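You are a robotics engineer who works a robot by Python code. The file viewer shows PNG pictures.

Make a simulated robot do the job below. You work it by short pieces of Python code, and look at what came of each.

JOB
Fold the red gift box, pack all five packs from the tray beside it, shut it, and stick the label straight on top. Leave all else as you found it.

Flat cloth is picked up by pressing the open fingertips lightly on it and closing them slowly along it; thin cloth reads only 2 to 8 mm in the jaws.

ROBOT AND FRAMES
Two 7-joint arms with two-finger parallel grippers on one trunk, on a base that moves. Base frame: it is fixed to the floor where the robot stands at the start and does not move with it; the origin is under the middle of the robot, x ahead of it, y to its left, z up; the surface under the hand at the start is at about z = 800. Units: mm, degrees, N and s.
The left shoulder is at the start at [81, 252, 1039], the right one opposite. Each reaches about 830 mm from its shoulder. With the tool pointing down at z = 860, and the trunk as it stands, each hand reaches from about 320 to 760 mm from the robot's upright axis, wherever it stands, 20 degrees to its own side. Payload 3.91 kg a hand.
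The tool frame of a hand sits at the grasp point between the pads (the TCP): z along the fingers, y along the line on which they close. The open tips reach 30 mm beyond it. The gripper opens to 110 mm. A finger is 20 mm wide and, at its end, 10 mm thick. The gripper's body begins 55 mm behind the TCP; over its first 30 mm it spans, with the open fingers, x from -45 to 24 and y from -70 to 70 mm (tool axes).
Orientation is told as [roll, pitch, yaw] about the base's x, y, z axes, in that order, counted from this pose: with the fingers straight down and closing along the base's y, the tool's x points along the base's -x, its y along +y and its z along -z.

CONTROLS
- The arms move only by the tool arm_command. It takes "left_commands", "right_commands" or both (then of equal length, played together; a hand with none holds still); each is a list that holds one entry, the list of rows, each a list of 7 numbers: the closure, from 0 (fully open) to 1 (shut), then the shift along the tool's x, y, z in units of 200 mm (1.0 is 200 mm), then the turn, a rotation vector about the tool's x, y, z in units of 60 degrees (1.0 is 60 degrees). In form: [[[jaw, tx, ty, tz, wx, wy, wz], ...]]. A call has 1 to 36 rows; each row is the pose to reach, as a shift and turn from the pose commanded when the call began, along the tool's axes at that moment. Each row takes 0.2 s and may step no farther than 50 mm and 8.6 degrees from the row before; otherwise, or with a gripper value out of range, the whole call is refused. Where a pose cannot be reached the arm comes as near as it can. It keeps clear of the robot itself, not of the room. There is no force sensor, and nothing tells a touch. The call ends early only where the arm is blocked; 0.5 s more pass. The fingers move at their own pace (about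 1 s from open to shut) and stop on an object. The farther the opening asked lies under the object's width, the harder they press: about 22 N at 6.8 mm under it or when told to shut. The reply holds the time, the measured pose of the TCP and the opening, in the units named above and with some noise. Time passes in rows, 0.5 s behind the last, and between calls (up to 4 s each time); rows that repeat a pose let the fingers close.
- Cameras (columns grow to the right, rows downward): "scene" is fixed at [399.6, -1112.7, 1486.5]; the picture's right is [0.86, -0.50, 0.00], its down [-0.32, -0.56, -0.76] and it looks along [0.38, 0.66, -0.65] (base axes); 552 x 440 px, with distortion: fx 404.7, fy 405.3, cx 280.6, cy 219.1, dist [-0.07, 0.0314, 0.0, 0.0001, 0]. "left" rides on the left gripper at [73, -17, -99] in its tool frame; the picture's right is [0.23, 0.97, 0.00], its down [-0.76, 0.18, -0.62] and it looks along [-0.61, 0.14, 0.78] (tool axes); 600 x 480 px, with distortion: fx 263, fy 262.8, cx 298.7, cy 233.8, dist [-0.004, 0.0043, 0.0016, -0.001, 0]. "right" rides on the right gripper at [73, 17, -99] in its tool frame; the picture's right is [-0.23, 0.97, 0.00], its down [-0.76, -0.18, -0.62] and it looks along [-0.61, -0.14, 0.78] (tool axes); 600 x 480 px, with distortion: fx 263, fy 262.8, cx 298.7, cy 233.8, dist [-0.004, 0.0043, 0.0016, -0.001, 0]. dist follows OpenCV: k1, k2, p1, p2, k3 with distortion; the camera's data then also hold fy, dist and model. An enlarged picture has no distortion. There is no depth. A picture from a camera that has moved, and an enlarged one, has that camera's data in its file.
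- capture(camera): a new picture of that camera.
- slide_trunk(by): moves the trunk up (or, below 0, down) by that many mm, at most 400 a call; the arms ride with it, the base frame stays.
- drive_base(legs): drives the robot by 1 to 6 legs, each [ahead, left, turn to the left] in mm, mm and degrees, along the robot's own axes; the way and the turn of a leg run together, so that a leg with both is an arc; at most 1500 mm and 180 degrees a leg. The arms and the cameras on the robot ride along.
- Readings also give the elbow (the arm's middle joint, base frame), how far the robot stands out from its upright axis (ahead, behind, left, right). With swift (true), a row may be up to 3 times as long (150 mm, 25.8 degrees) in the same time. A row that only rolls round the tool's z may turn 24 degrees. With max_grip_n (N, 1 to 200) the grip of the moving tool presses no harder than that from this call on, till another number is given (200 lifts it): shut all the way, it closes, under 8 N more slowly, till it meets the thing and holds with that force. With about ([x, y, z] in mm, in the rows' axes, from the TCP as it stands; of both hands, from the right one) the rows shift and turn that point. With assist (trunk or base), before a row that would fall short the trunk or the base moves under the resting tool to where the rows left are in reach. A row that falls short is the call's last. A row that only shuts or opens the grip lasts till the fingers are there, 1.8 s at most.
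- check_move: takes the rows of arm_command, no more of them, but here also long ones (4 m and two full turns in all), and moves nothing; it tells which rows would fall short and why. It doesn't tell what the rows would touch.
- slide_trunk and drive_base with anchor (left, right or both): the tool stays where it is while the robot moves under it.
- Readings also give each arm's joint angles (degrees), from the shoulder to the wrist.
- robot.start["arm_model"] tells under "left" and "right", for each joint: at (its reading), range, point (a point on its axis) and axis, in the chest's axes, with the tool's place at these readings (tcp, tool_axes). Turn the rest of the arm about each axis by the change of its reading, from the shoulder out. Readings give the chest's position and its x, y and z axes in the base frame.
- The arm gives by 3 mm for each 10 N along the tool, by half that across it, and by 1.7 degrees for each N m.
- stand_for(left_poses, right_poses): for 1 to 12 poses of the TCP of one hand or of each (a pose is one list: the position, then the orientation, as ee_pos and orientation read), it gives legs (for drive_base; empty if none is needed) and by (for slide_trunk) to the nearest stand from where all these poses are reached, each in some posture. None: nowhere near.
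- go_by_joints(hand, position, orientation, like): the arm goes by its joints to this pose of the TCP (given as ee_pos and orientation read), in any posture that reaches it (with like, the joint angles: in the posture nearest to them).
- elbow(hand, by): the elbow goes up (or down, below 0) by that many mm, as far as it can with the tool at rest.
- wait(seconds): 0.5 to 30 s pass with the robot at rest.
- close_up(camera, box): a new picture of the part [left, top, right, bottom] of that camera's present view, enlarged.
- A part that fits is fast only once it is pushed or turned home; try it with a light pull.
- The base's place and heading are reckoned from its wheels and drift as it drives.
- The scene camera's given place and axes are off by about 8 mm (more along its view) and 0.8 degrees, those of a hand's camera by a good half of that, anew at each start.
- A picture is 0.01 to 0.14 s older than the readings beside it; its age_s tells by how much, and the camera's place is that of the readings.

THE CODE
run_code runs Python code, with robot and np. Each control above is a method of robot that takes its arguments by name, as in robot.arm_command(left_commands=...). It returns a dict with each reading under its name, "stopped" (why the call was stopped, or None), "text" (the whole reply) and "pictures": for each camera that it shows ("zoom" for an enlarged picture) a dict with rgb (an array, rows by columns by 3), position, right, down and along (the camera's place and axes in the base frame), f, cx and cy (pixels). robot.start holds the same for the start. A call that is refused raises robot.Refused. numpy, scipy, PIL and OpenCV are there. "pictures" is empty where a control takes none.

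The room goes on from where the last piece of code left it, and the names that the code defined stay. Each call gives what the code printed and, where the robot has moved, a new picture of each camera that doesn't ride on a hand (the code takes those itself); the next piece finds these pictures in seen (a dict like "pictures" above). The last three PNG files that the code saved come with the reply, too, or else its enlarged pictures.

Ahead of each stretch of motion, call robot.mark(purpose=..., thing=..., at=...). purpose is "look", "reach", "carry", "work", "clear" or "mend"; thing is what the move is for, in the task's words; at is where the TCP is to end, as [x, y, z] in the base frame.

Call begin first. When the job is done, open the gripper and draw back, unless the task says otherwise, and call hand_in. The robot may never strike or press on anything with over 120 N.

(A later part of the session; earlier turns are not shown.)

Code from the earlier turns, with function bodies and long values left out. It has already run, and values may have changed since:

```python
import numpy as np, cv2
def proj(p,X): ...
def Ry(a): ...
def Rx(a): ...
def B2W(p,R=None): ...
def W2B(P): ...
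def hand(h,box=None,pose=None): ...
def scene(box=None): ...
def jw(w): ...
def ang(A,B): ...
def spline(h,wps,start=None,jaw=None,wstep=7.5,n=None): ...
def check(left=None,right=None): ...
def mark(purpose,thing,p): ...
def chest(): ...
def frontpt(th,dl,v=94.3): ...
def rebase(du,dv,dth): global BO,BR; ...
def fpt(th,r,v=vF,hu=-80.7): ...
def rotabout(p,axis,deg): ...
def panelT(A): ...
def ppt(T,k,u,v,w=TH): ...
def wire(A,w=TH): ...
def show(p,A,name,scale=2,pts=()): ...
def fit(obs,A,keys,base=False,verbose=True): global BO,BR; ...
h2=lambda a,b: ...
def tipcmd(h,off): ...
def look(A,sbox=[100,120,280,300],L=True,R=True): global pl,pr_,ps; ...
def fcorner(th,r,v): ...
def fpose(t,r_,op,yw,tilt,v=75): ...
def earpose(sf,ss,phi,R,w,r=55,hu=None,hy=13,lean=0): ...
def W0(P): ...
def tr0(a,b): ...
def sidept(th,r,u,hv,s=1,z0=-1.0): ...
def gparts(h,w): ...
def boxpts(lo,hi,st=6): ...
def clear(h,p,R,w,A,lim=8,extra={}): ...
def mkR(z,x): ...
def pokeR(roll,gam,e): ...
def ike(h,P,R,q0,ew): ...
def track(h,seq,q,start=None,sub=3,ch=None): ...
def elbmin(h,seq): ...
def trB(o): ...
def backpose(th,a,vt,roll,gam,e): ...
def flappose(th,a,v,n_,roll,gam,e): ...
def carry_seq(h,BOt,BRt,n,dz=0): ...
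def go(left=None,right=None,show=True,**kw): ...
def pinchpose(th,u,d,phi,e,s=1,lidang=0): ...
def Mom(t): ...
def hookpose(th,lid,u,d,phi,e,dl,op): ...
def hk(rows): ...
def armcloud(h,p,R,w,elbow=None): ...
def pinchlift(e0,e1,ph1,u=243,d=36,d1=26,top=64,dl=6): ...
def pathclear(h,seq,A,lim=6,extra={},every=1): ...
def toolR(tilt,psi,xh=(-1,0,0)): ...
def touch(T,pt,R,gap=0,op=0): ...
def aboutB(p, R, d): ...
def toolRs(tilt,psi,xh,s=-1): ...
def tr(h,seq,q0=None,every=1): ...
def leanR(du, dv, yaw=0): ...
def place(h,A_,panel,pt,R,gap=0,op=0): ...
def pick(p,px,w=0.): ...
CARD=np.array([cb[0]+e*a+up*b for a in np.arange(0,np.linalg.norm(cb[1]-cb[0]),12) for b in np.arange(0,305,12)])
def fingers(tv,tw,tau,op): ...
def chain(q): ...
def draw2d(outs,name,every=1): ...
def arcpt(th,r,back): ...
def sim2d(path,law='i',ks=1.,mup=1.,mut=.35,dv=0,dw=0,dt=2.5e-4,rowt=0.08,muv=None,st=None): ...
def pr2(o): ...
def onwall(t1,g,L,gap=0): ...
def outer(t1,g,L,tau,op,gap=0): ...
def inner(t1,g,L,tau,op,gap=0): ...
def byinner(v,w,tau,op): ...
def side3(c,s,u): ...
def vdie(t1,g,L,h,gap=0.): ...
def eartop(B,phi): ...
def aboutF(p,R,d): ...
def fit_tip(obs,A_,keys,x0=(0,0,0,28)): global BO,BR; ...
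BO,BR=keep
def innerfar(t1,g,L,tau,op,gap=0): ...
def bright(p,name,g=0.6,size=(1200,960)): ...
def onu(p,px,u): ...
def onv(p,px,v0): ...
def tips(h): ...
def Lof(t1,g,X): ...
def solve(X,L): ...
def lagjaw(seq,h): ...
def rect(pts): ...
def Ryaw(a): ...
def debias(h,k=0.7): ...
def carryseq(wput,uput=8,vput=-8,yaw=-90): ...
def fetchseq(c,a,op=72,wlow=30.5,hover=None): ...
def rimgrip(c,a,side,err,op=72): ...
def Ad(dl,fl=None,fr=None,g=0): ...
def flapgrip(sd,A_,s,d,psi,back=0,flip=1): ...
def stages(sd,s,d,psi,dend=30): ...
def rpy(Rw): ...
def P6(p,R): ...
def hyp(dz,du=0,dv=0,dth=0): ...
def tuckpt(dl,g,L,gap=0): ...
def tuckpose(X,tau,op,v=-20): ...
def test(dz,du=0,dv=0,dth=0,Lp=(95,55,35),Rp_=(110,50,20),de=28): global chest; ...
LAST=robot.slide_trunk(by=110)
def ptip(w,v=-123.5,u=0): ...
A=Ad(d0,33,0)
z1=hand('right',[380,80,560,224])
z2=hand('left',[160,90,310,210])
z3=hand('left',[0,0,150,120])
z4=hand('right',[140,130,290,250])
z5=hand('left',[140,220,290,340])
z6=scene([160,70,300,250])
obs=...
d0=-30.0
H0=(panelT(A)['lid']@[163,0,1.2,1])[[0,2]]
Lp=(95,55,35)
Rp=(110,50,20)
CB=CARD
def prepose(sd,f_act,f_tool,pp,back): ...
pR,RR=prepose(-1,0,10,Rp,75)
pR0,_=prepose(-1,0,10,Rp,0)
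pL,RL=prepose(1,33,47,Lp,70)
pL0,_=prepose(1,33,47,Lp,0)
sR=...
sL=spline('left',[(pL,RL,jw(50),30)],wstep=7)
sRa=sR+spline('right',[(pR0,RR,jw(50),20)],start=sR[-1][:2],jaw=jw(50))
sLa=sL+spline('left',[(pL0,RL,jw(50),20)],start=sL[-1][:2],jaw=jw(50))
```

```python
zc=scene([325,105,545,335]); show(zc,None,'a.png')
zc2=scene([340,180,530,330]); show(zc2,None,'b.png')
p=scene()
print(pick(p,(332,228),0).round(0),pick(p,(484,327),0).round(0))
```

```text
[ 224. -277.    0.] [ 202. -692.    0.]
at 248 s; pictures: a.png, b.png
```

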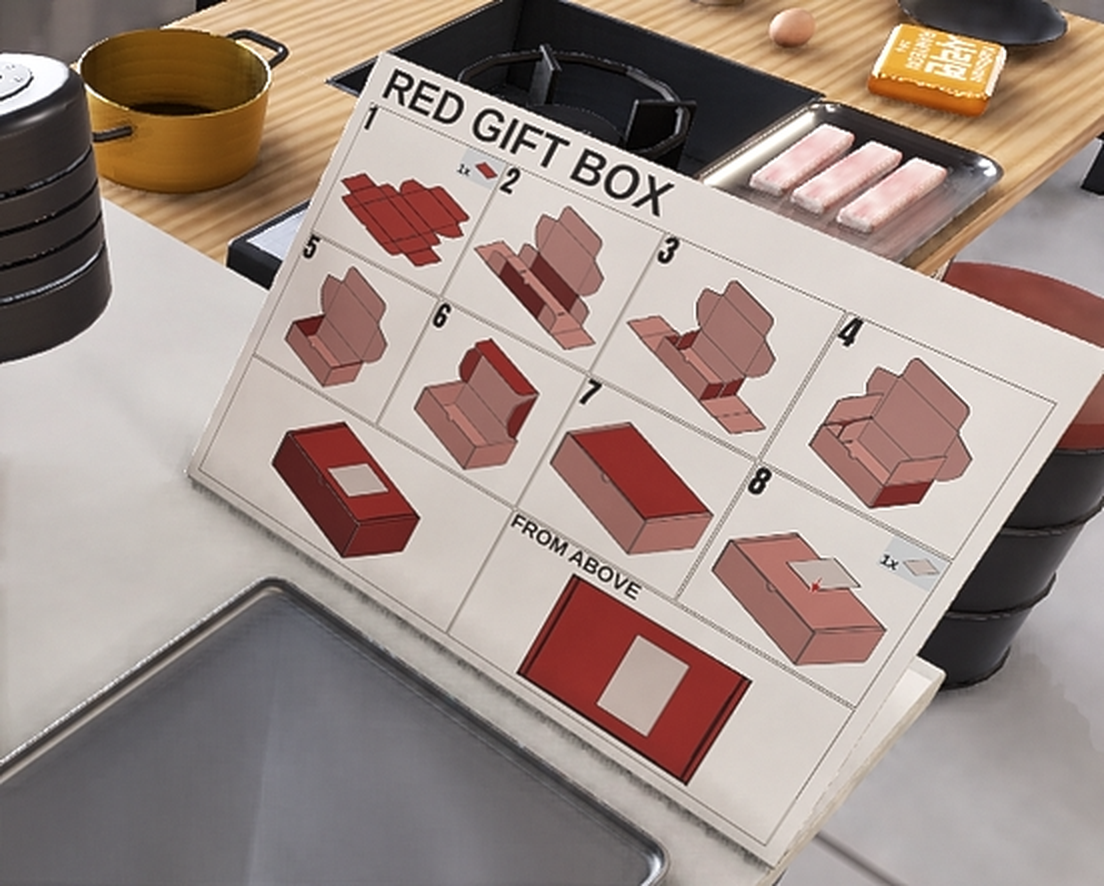

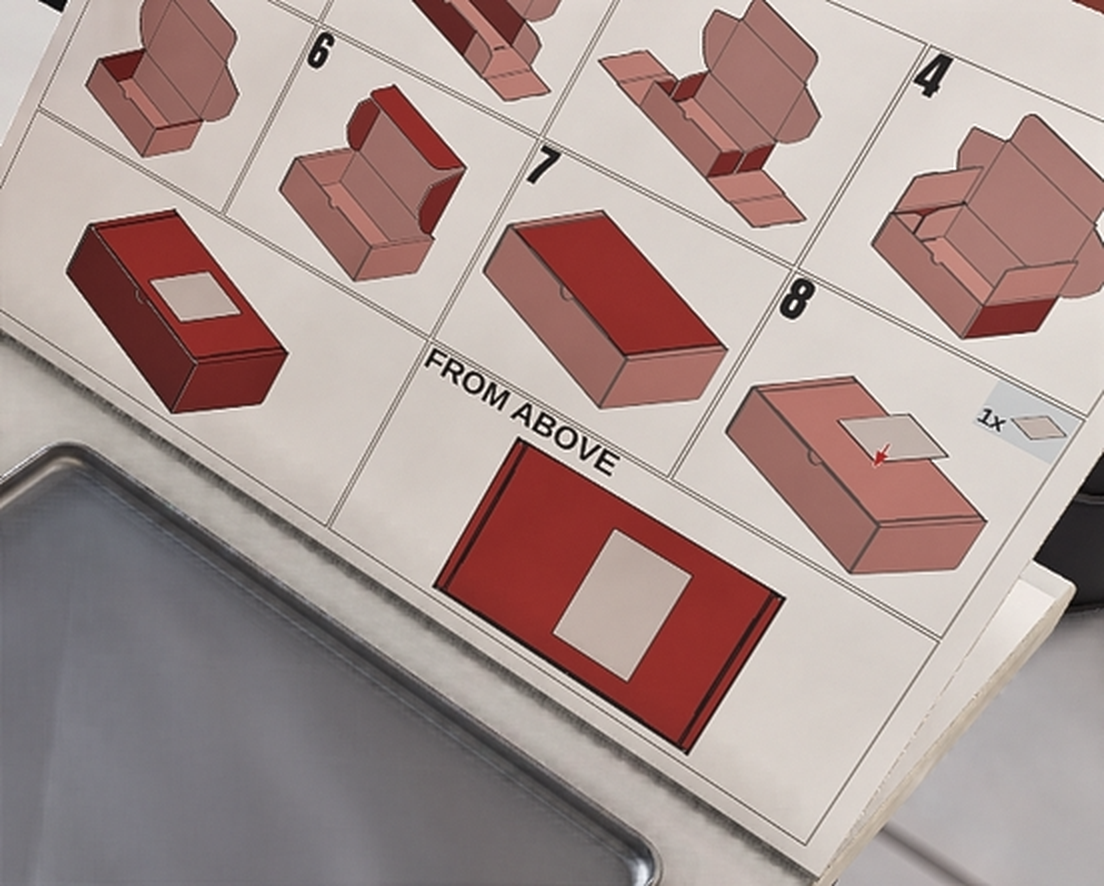

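```python
CB=CARD+[-18,-14,0]
pR0,RR=prepose(-1,0,16,Rp,0); T=panelT(A)['fR']; sh=T[:3,0]; dh=-T[:3,1]; nn=T[:3,2]; print(sh,dh,nn)
pR=pR0+32*sh+42*dh
sR=spline('right',[((2,-122,172),Rx(-6)@Ryaw(-70),jw(60),40),((35,-165,232),Ryaw(0),jw(55),45),((105,-215,232),Ry(10)@Rx(10)@Ryaw(50),jw(50),40),(pR,RR,jw(50),30)],wstep=8.2)
sRa=sR+spline('right',[(pR0,RR,jw(50),18)],start=sR[-1][:2],jaw=jw(50))
print(len(sR),pR.round(0),pathclear('right',sRa,A,40,{'card':CB})); elbmin('right',sRa)
for P,R,j in sR: print(W2B(P).round(0),(BR.T@R)[:,2].round(2),(BR.T@R)[:,0].round(2))
check(left=sLa,right=sRa);
```

```text
[0.5  0.   0.87] [-0. -1. -0.] [-0.87  0.    0.5 ]
21 [ 160. -210.  205.] {'tip/BR': (36.0, 0), 'tip/R': (34.7, 0), 'tip/sR': (33.9, 0), 'tip/iR': (33.9, 0), 'tip/FR': (38.9, 0), 'tip/fR': (17.4, 21), 'fing/fR': (18.2, 23), 'clamp/fR': (25.3, 23), 'tip/lid': (29.3, 23), 'fing/lid': (37.4, 23), 'body/fR': (30.0, 23), 'block/lid': (31.2, 23), 'block/tuck': (28.8, 23), 'block/fR': (32.9, 23)}
elbow min w 345.0 end [ -71. -339.  345.] q min [ 110.   18. -104.   39.   91. -107.  -47.] max [126.  39. -86. 111. 114. -86. 161.]
[  -1. -121.  148.] [ 0.   -0.14 -0.99] [-0.13  0.98 -0.14]
[   1. -121.  165.] [ 0.   -0.12 -0.99] [-0.26  0.96 -0.11]
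[   3. -123.  176.] [ 0.   -0.1  -0.99] [-0.39  0.91 -0.09]
[   5. -125.  186.] [ 0.01 -0.09 -1.  ] [-0.52  0.85 -0.08]
[   8. -128.  196.] [ 0.01 -0.08 -1.  ] [-0.63  0.77 -0.07]
[  11. -133.  205.] [ 0.02 -0.06 -1.  ] [-0.73  0.68 -0.06]
[  14. -138.  213.] [ 0.02 -0.05 -1.  ] [-0.82  0.57 -0.04]
[  18. -144.  220.] [ 0.02 -0.04 -1.  ] [-0.89  0.45 -0.03]
[  22. -150.  226.] [ 0.01 -0.03 -1.  ] [-0.94  0.33 -0.02]
[  27. -156.  230.] [ 0.01 -0.02 -1.  ] [-0.98  0.19 -0.01]
[  33. -163.  232.] [ 0. -0. -1.] [-1.    0.06 -0.  ]
[  39. -169.  232.] [-0.01  0.02 -1.  ] [-1.   -0.08  0.01]
[  47. -177.  232.] [-0.03  0.06 -1.  ] [-0.98 -0.21  0.02]
[  57. -186.  232.] [-0.05  0.09 -0.99] [-0.94 -0.34  0.02]
[  68. -195.  232.] [-0.08  0.12 -0.99] [-0.89 -0.46  0.02]
[  81. -204.  232.] [-0.11  0.14 -0.98] [-0.82 -0.58  0.01]
[  94. -211.  232.] [-0.14  0.16 -0.98] [-0.73 -0.68 -0.01]
[ 108. -216.  232.] [-0.18  0.19 -0.97] [-0.64 -0.77 -0.03]
[ 123. -216.  227.] [-0.25  0.24 -0.94] [-0.56 -0.82 -0.07]
[ 141. -214.  217.] [-0.32  0.29 -0.9 ] [-0.48 -0.87 -0.11]
[ 160. -210.  205.] [-0.39  0.33 -0.86] [-0.4  -0.9  -0.17]
every row is in reach
at 248 s; pictures: scene
```

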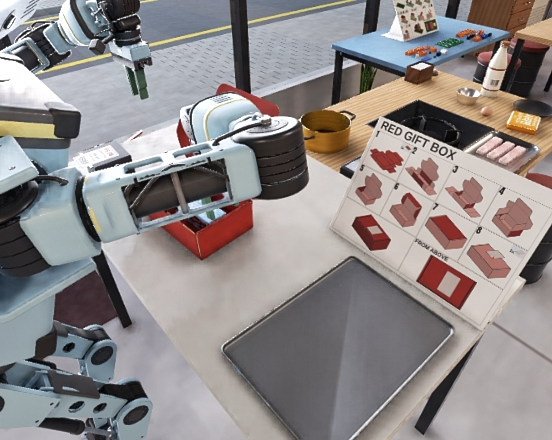

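```python
mark('reach','right side flap of the lid',pR0)
r=go(right=sR[:14])
p1=hand('right'); show(p1,A,'a.png')
uv=proj(p1,np.array([B2W((-80,118,2)),B2W((80,118,2))])); print(uv)
c=uv.mean(0); z1=hand('right',[int(c[0]-62),int(max(0,c[1]-60)),int(c[0]+63),int(max(0,c[1]-60))+100]); bright(z1,'b.png',0.55)
z2=scene([140,150,230,222]); bright(z2,'c.png',0.55)
```

```text
["right joints allow a turn about the tool's z of: [140.0, -210.0]"]
left at [ 20.7 206.6 305.7] err [-1.1  1.   2. ] rot [-0.1 -0.1 -0. ] w 29.9 q [ 112.   46.  -63.  114.  -81.  113. -106.] elb [-83. 468. 369.]
right at [  57.  -187.6  235.1] err [ 0.  -1.6  3.1] rot [ 0.1 -0.3  0.1] w 52.9 q [123.  39. -92. 100. 102. -90.  36.] elb [-132. -445.  407.]
t 251.1 stopped None chest [232.7, -389.6, 1173.4]
[[574.68  18.95]
 [492.61 162.5 ]]
at 251 s; pictures: scene, a.png, b.png, c.png
```

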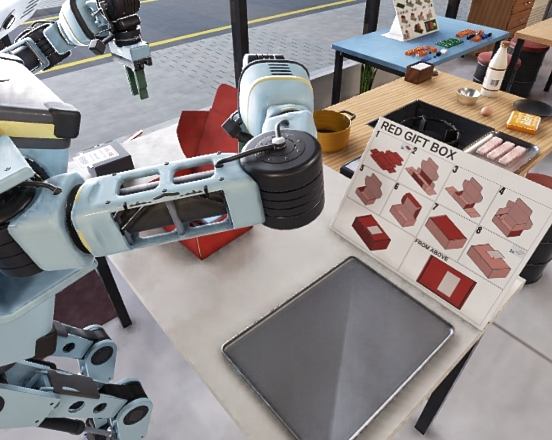

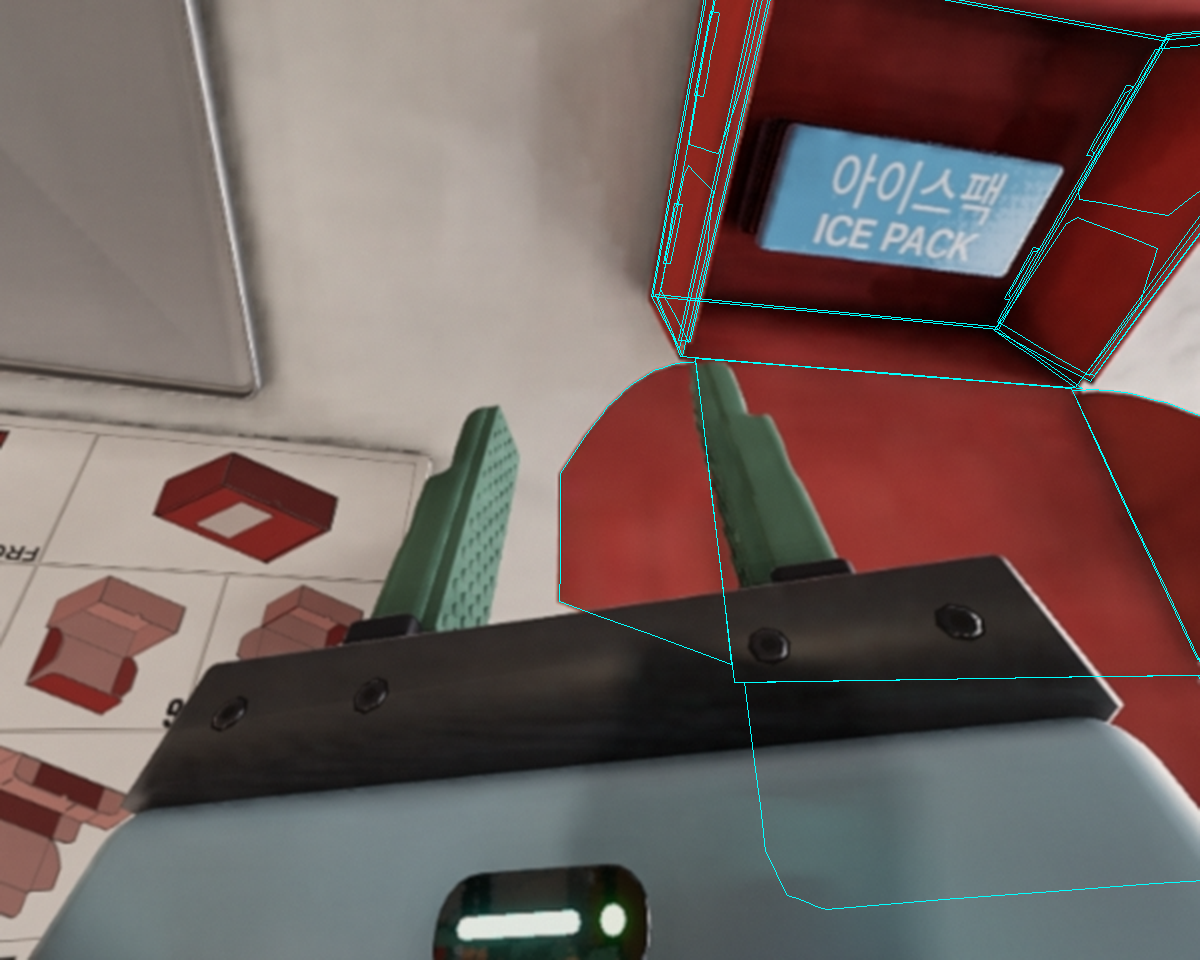

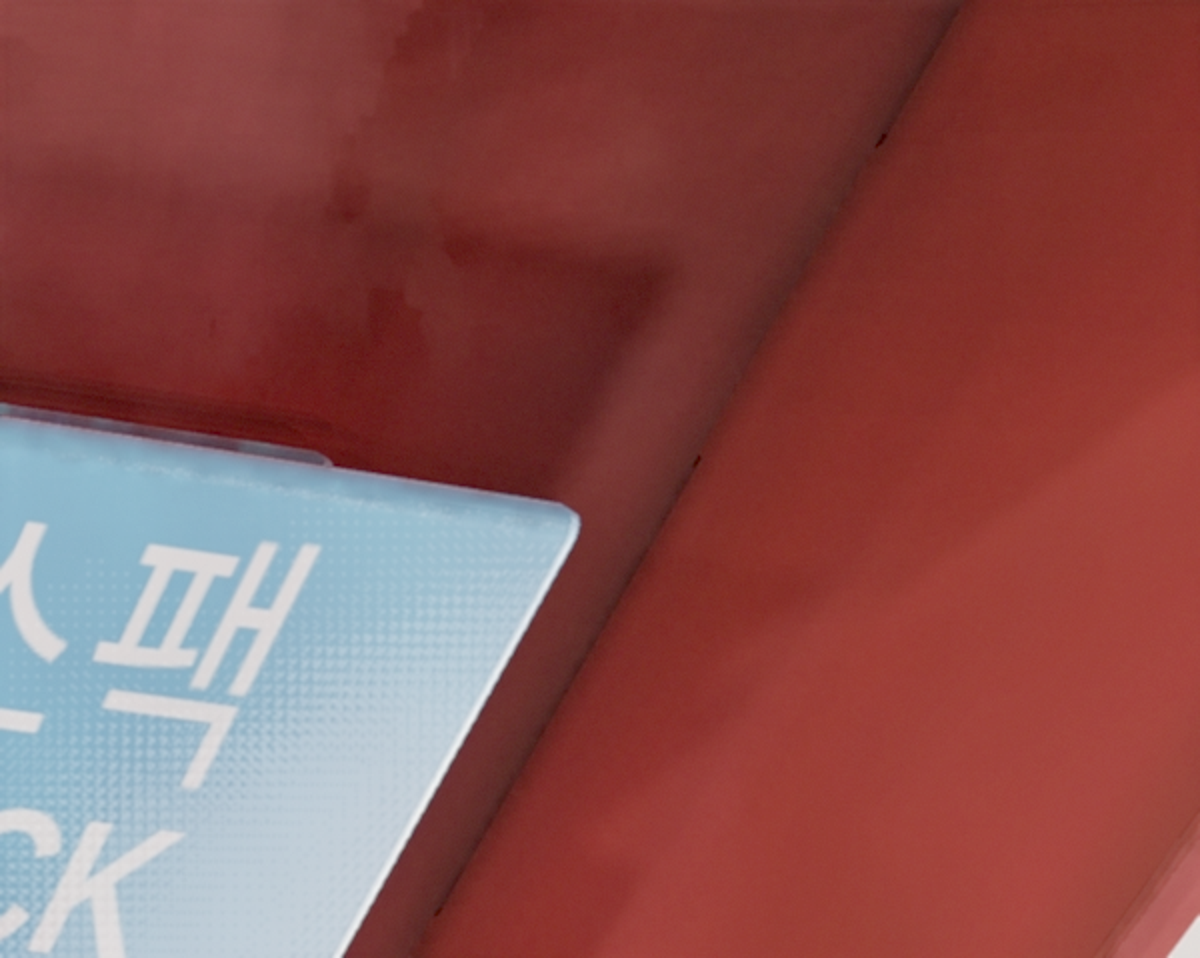

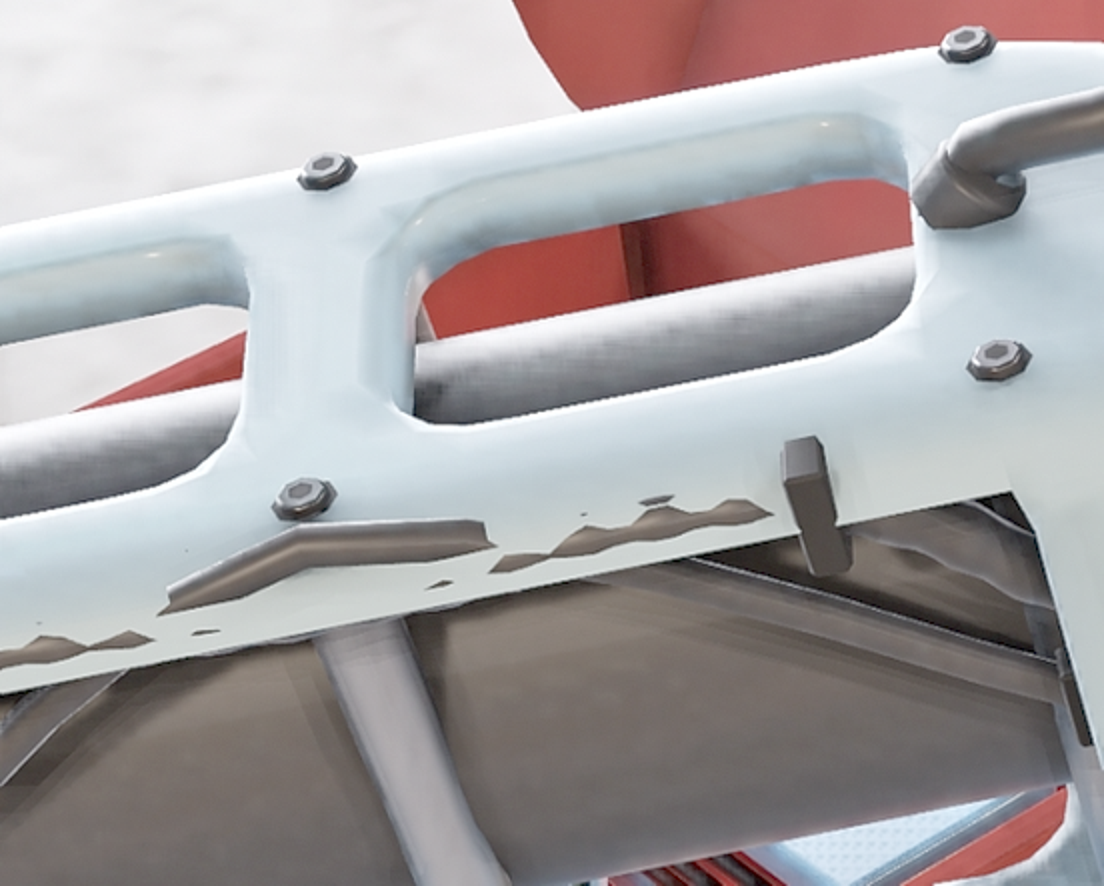

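```python
for px in[(881,141),(696,463),(438,911)]: print(pick(z1,h2(*px),2.4).round(1))
print('right foot',pick(z4,h2(552,102),2.4).round(1),pick(z4,h2(800,40),2.4).round(1),pick(z3,h2(444,622),2.4).round(1))
z1b=hand('right',[470,120,570,200]); bright(z1b,'a.png',0.55)
z1c=hand('right',[530,10,600,66]); bright(z1c,'b.png',0.55)
z1d=hand('right',[300,110,400,190]); bright(z1d,'c.png',0.55)
```

```text
[-58.4 121.4   2.4]
[-25.3 121.3   2.4]
[ 28.4 121.    2.4]
right foot [ -75.5 -119.1    2.4] [ -46.8 -119.2    2.4] [  76.  -120.8    2.4]
at 251 s; pictures: a.png, b.png, c.png
```

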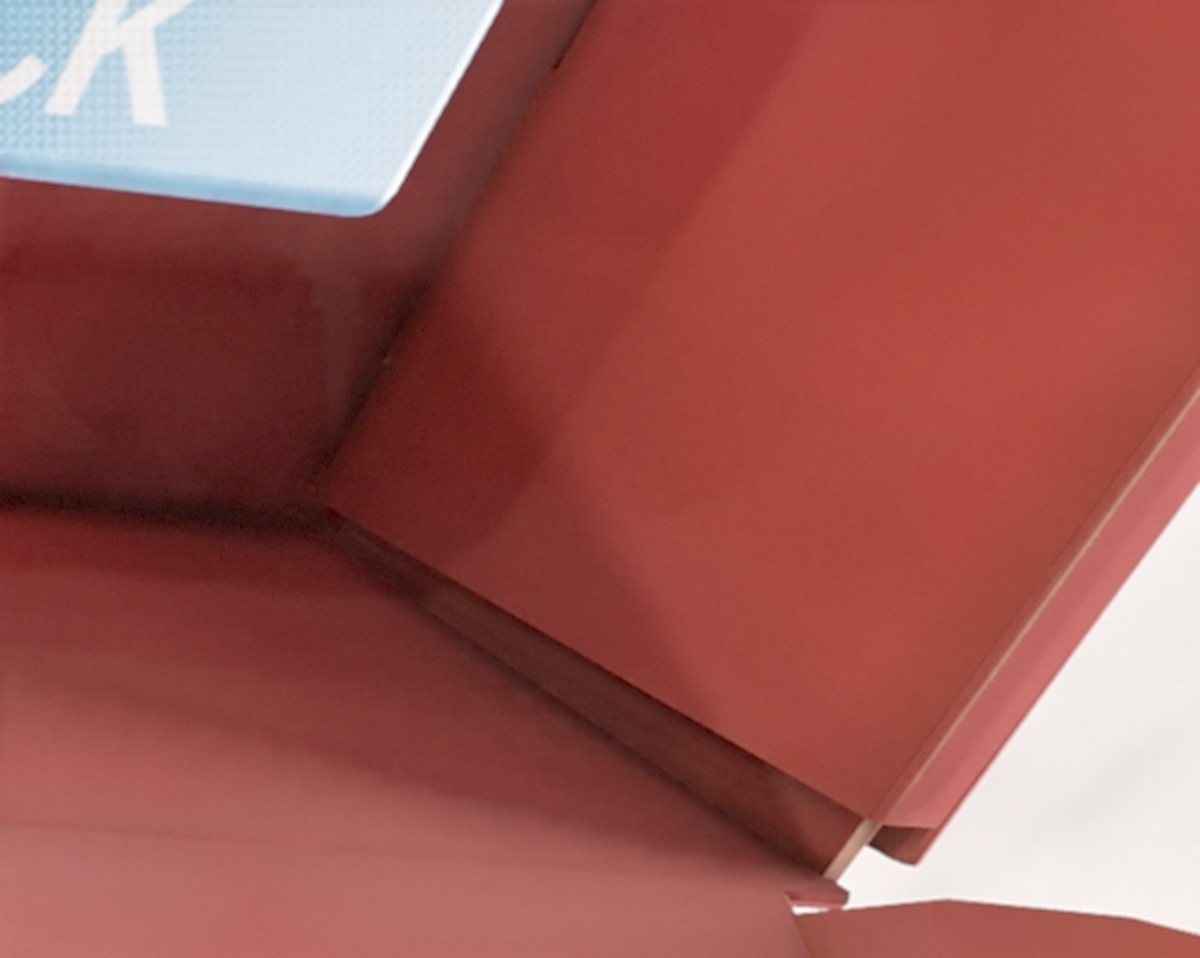

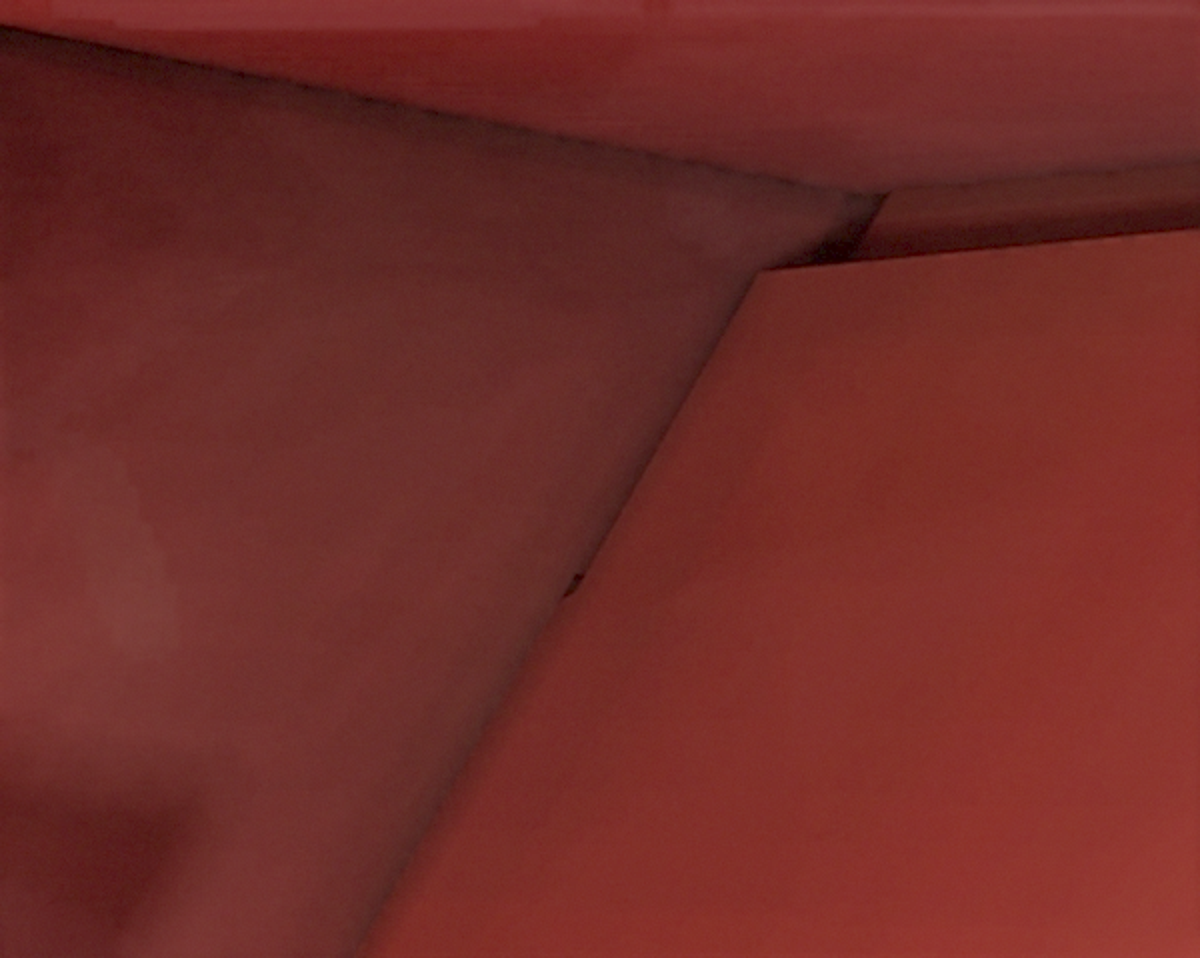

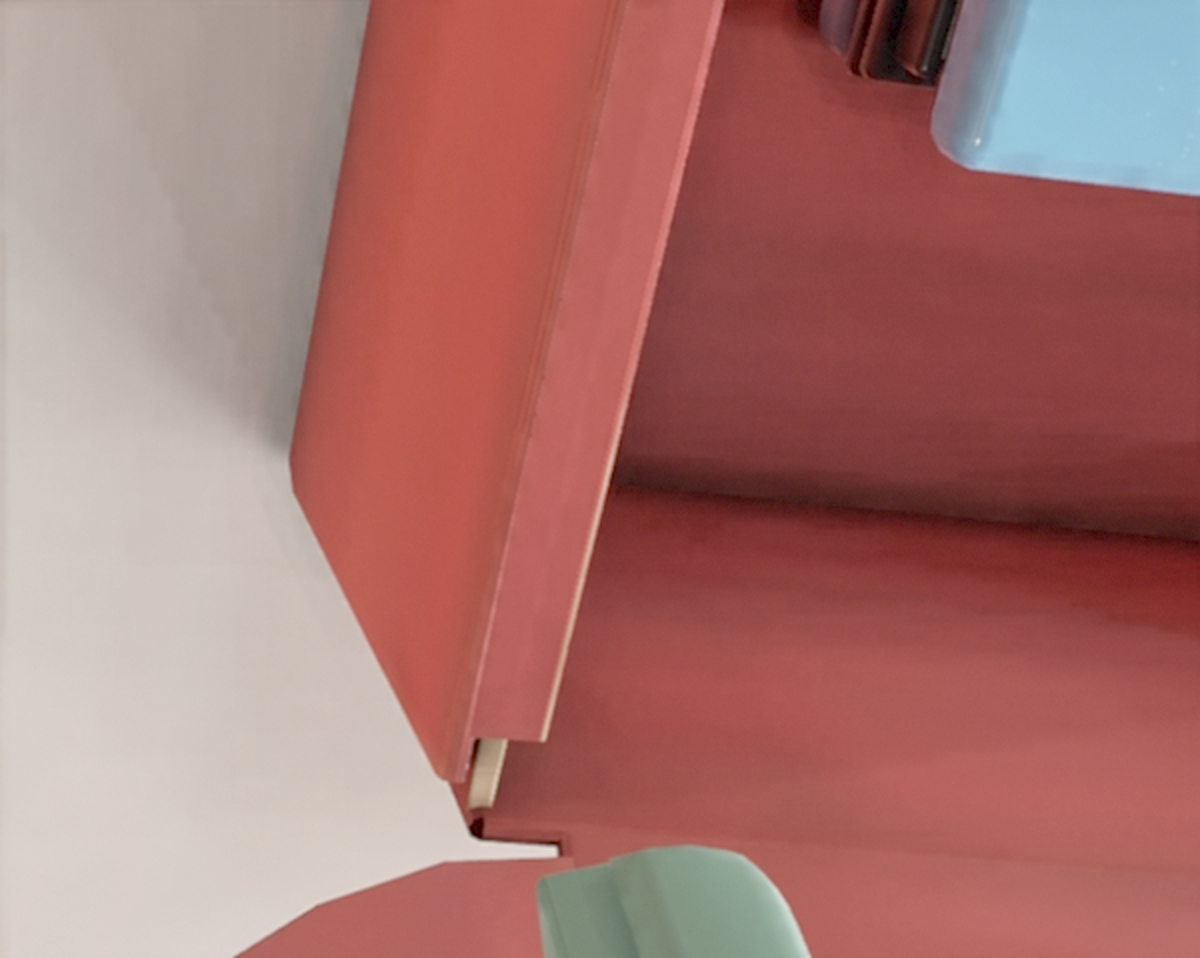

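```python
pL0,RL=prepose(1,33,47,Lp,0); pL=pL0-65*RL[:,2]
sRb=spline('right',[((105,-215,230),Ry(10)@Rx(10)@Ryaw(50),jw(50),40),(pR,RR,jw(50),30),(pR0,RR,jw(46),18)],n=12)
sLb=spline('left',[(pL,RL,jw(50),30),(pL0,RL,jw(46),20)],n=12)
print(pathclear('right',sRb,A,25,{'card':CB})); print(pathclear('left',sLb,A,25))
c=check(left=sLb,right=sRb)
if 'every row' in c['text']:
    mark('reach','side flaps of the lid',pR0)
    r=go(left=sLb,right=sRb)
    look(A,[130,60,330,270])
```

```text
{'tip/fR': (11.5, 10), 'fing/fR': (13.9, 10), 'clamp/fR': (23.9, 11)}
{'tip/fL': (15.1, 11), 'fing/fL': (17.8, 11), 'clamp/fL': (18.8, 11), 'body/fL': (18.0, 11), 'block/fL': (24.9, 11)}
every row is in reach
["left joints allow a turn about the tool's z of: [10.0, -330.0]", "right joints allow a turn about the tool's z of: [220.0, -130.0]"]
left at [108.6 164.5 181.3] err [-1.7  0.7  1.7] rot [0.1 0.1 0.1] w 46.5 q [  97.   45.  -68.   97.  -85.   84. -163.] elb [-89. 465. 302.]
right at [ 144.4 -167.2  180.4] err [0.6 0.4 2.8] rot [-0.2 -0.4 -0.1] w 45.6 q [ 109.   19.  -84.   49.  112. -102.  -40.] elb [ -75. -337.  345.]
t 254.2 stopped None chest [232.8, -389.0, 1175.3]
at 254 s; pictures: scene, a.png, b.png, c.png
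```

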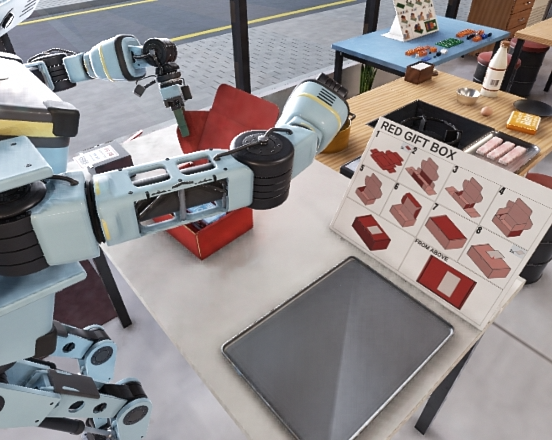

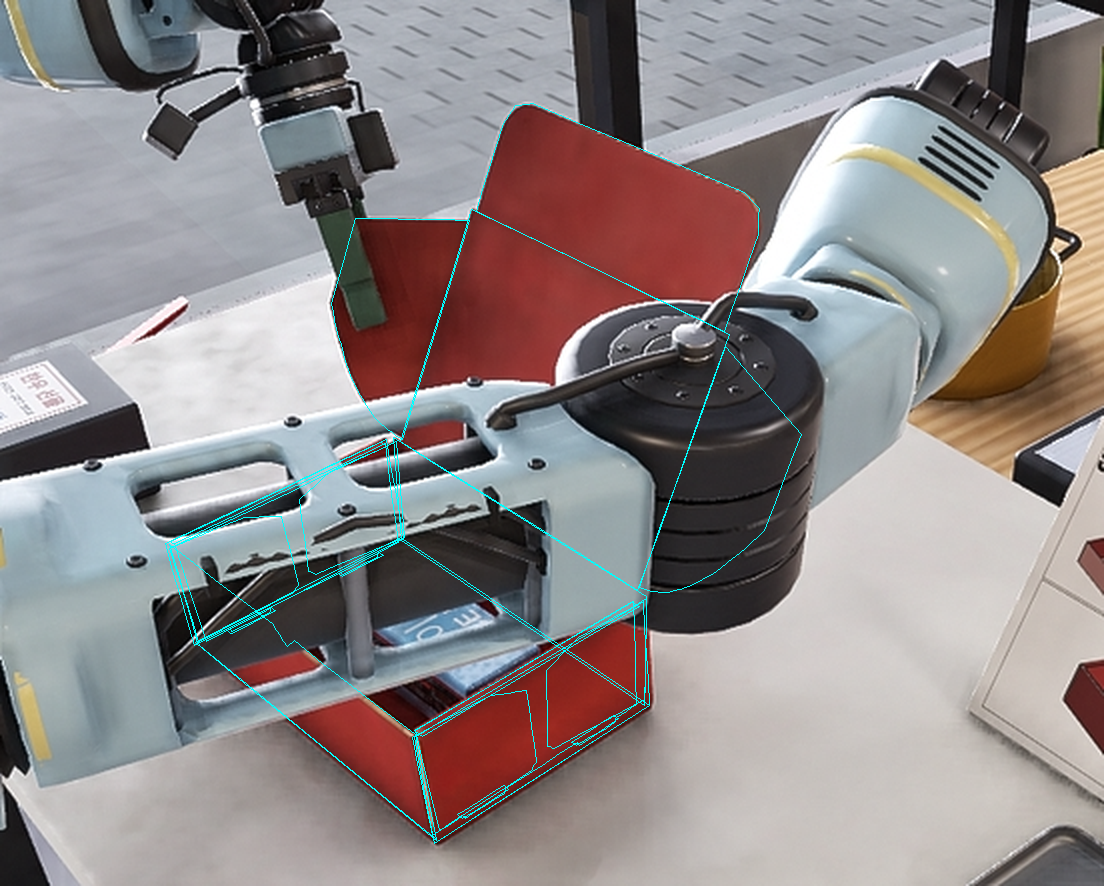

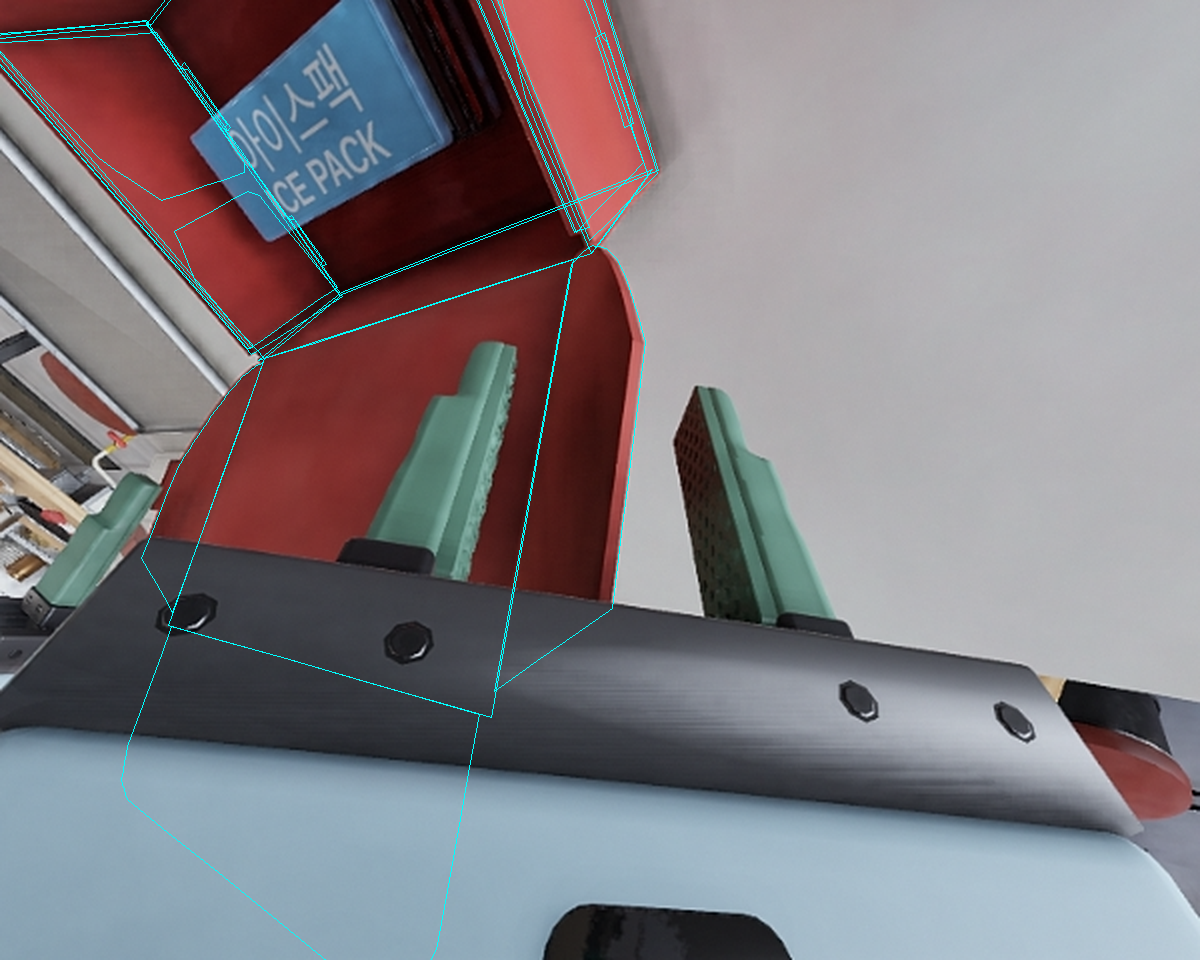

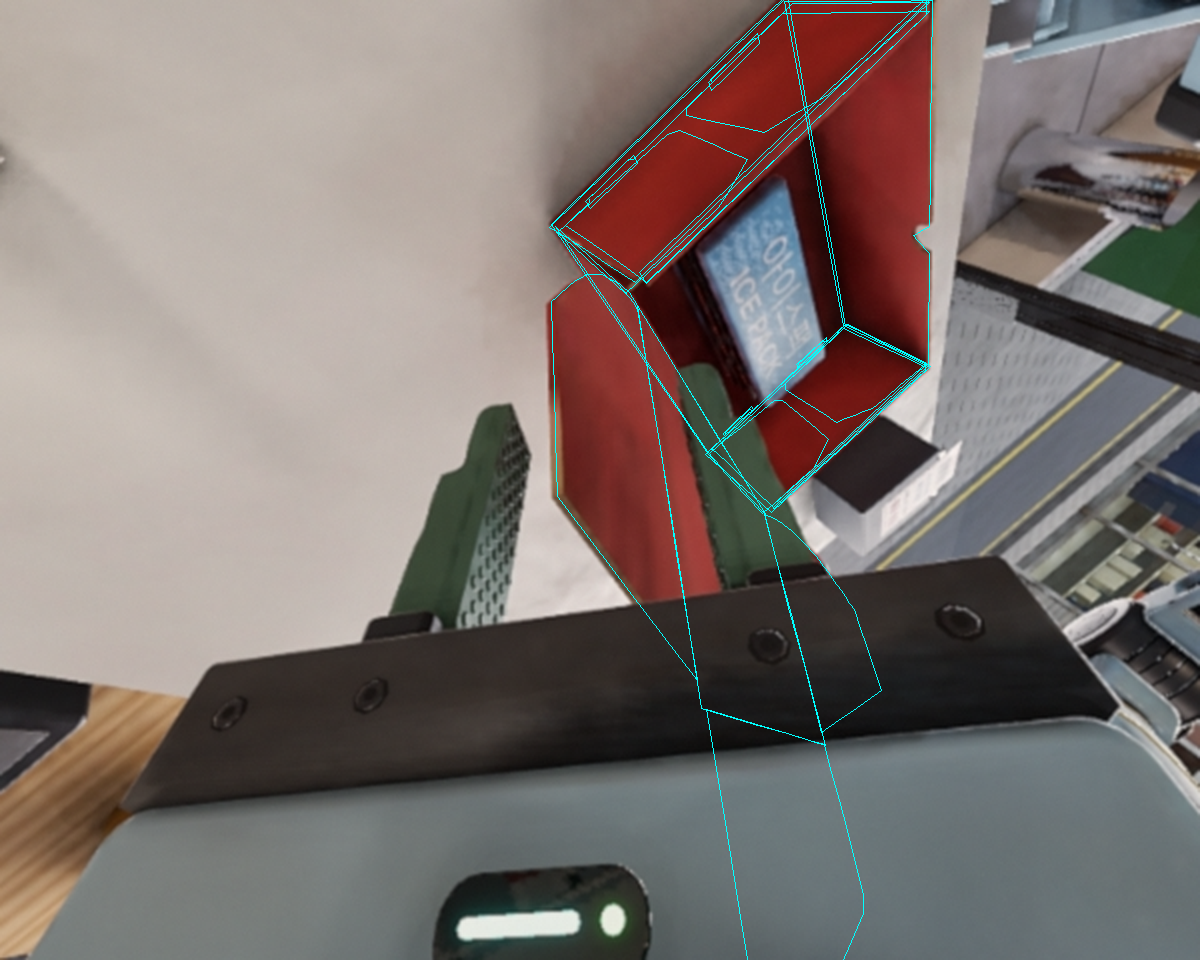

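```python
def lidseq(keys,jaw=1.0):
    L_=[];R_=[]
    for k in keys:
        dl,fl,fr=k[:3]; j=k[3] if len(k)>3 else jaw; A_=Ad(dl,fl,fr)
        L_.append(B2W(*flapgrip(1,A_,*Lp))+(j,)); R_.append(B2W(*flapgrip(-1,A_,*Rp))+(j,))
    return L_,R_
k1=[(d0+1+23*t,47+(91-47)*t,16+(91-16)*t) for t in np.linspace(0,1,13)]
k2=[(dl,91.5,91.5) for dl in np.arange(0,41,5)]
L_,R_=lidseq(k1+k2)
print([round(ang(R_[i][1],R_[i+1][1]),1) for i in range(len(R_)-1)])
for h,s in(('left',L_),('right',R_)):
    t=track(h,s,LAST[h+'_joint angles'],sub=1)
    for k,(q,e) in list(zip(k1+k2,t))[::3]: print(h,np.round(k),q.round(0),e.round(0))
check(left=L_,right=R_);
for dl in(28,35,40):
    A_=Ad(dl,91,91)
    print(dl,clear('left',*flapgrip(1,A_,*Lp),3,A_,30),clear('right',*flapgrip(-1,A_,*Rp),3,A_,30))
```

```text
[np.float64(6.5), np.float64(6.5), np.float64(6.5), np.float64(6.5), np.float64(6.5), np.float64(6.5), np.float64(6.5), np.float64(6.5), np.float64(6.5), np.float64(6.5), np.float64(6.5), np.float64(6.5), np.float64(6.0), np.float64(5.0), np.float64(5.0), np.float64(5.0), np.float64(5.0), np.float64(5.0), np.float64(5.0), np.float64(5.0), np.float64(5.0)]
left [-29.  47.  16.] [  97.   45.  -68.  100.  -86.   83. -160.] [-88. 463. 303.]
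left [-23.  58.  35.] [  98.   46.  -70.  110.  -97.   82. -142.] [-90. 468. 310.]
left [-18.  69.  54.] [ 100.   45.  -73.  118. -108.   85. -124.] [-85. 462. 314.]
left [-12.  80.  72.] [ 100.   41.  -76.  124. -118.   91. -106.] [-74. 446. 312.]
left [-6. 91. 91.] [ 100.   36.  -79.  127. -126.  100.  -90.] [-60. 420. 307.]
left [10. 92. 92.] [  98.   36.  -89.  137. -150.  104.  -81.] [-63. 417. 288.]
left [25. 92. 92.] [  99.   32. -107.  141. -164.  110.  -70.] [-56. 399. 283.]
left [40. 92. 92.] [ 115.   10. -140.  137. -164.  115.  -35.] [-18. 284. 353.]
right [-29.  47.  16.] [ 109.   22.  -84.   58.  113. -100.  -36.] [ -79. -358.  345.]
right [-23.  58.  35.] [112.  31. -86.  79. 108. -89.  -8.] [-100. -403.  360.]
right [-18.  69.  54.] [115.  35. -89.  94.  99. -83.  20.] [-112. -422.  376.]
right [-12.  80.  72.] [119.  35. -93. 105.  90. -81.  49.] [-112. -421.  390.]
right [-6. 91. 91.] [121.  31. -95. 111.  81. -83.  77.] [-103. -404.  400.]
right [10. 92. 92.] [ 120.   34. -100.  128.   59.  -82.   95.] [-110. -418.  393.]
right [25. 92. 92.] [ 116.   33. -108.  138.   35.  -90.  109.] [-106. -413.  369.]
right [40. 92. 92.] [ 109.   29. -119.  140.    8. -101.  117.] [ -97. -393.  329.]
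every row is in reach
28 {'tip/lid': 28.2, 'tip/fL': 0.3, 'fing/fL': 0.3, 'clamp/fL': 4.9, 'body/fL': 17.7, 'block/fL': 24.9} {'tip/lid': 29.0, 'tip/fR': 0.3, 'fing/fR': 0.3, 'clamp/fR': 17.0, 'body/fR': 29.9, 'block/tuck': 26.0}
35 {'tip/lid': 28.2, 'tip/fL': 0.3, 'tip/L': 25.0, 'tip/sL': 25.0, 'tip/iL': 25.0, 'fing/fL': 0.3, 'clamp/fL': 4.9, 'body/fL': 17.7, 'block/fL': 24.9, 'cam/F': 28.9} {'tip/lid': 29.0, 'tip/fR': 0.3, 'fing/fR': 0.3, 'clamp/fR': 17.0, 'body/fR': 29.9, 'block/tuck': 26.0}
40 {'tip/lid': 28.2, 'tip/BL': 27.2, 'tip/fL': 0.3, 'tip/L': 18.4, 'tip/sL': 18.4, 'tip/iL': 18.4, 'fing/fL': 0.3, 'fing/L': 24.8, 'fing/sL': 24.8, 'fing/iL': 24.9, 'clamp/fL': 4.9, 'body/F': 28.5, 'body/FL': 30.0, 'body/fL': 17.7, 'body/L': 26.8, 'body/sL': 26.8, 'body/iL': 26.9, 'block/fL': 24.9, 'cam/F': 24.5, 'cam/FL': 26.7, 'cam/L': 26.8, 'cam/sL': 28.7, 'cam/iL': 28.7} {'tip/lid': 29.0, 'tip/fR': 0.3, 'tip/R': 26.8, 'tip/sR': 26.8, 'tip/iR': 26.9, 'fing/fR': 0.3, 'clamp/fR': 17.0, 'body/fR': 29.9, 'block/tuck': 26.0}
at 254 s; pictures: scene
```

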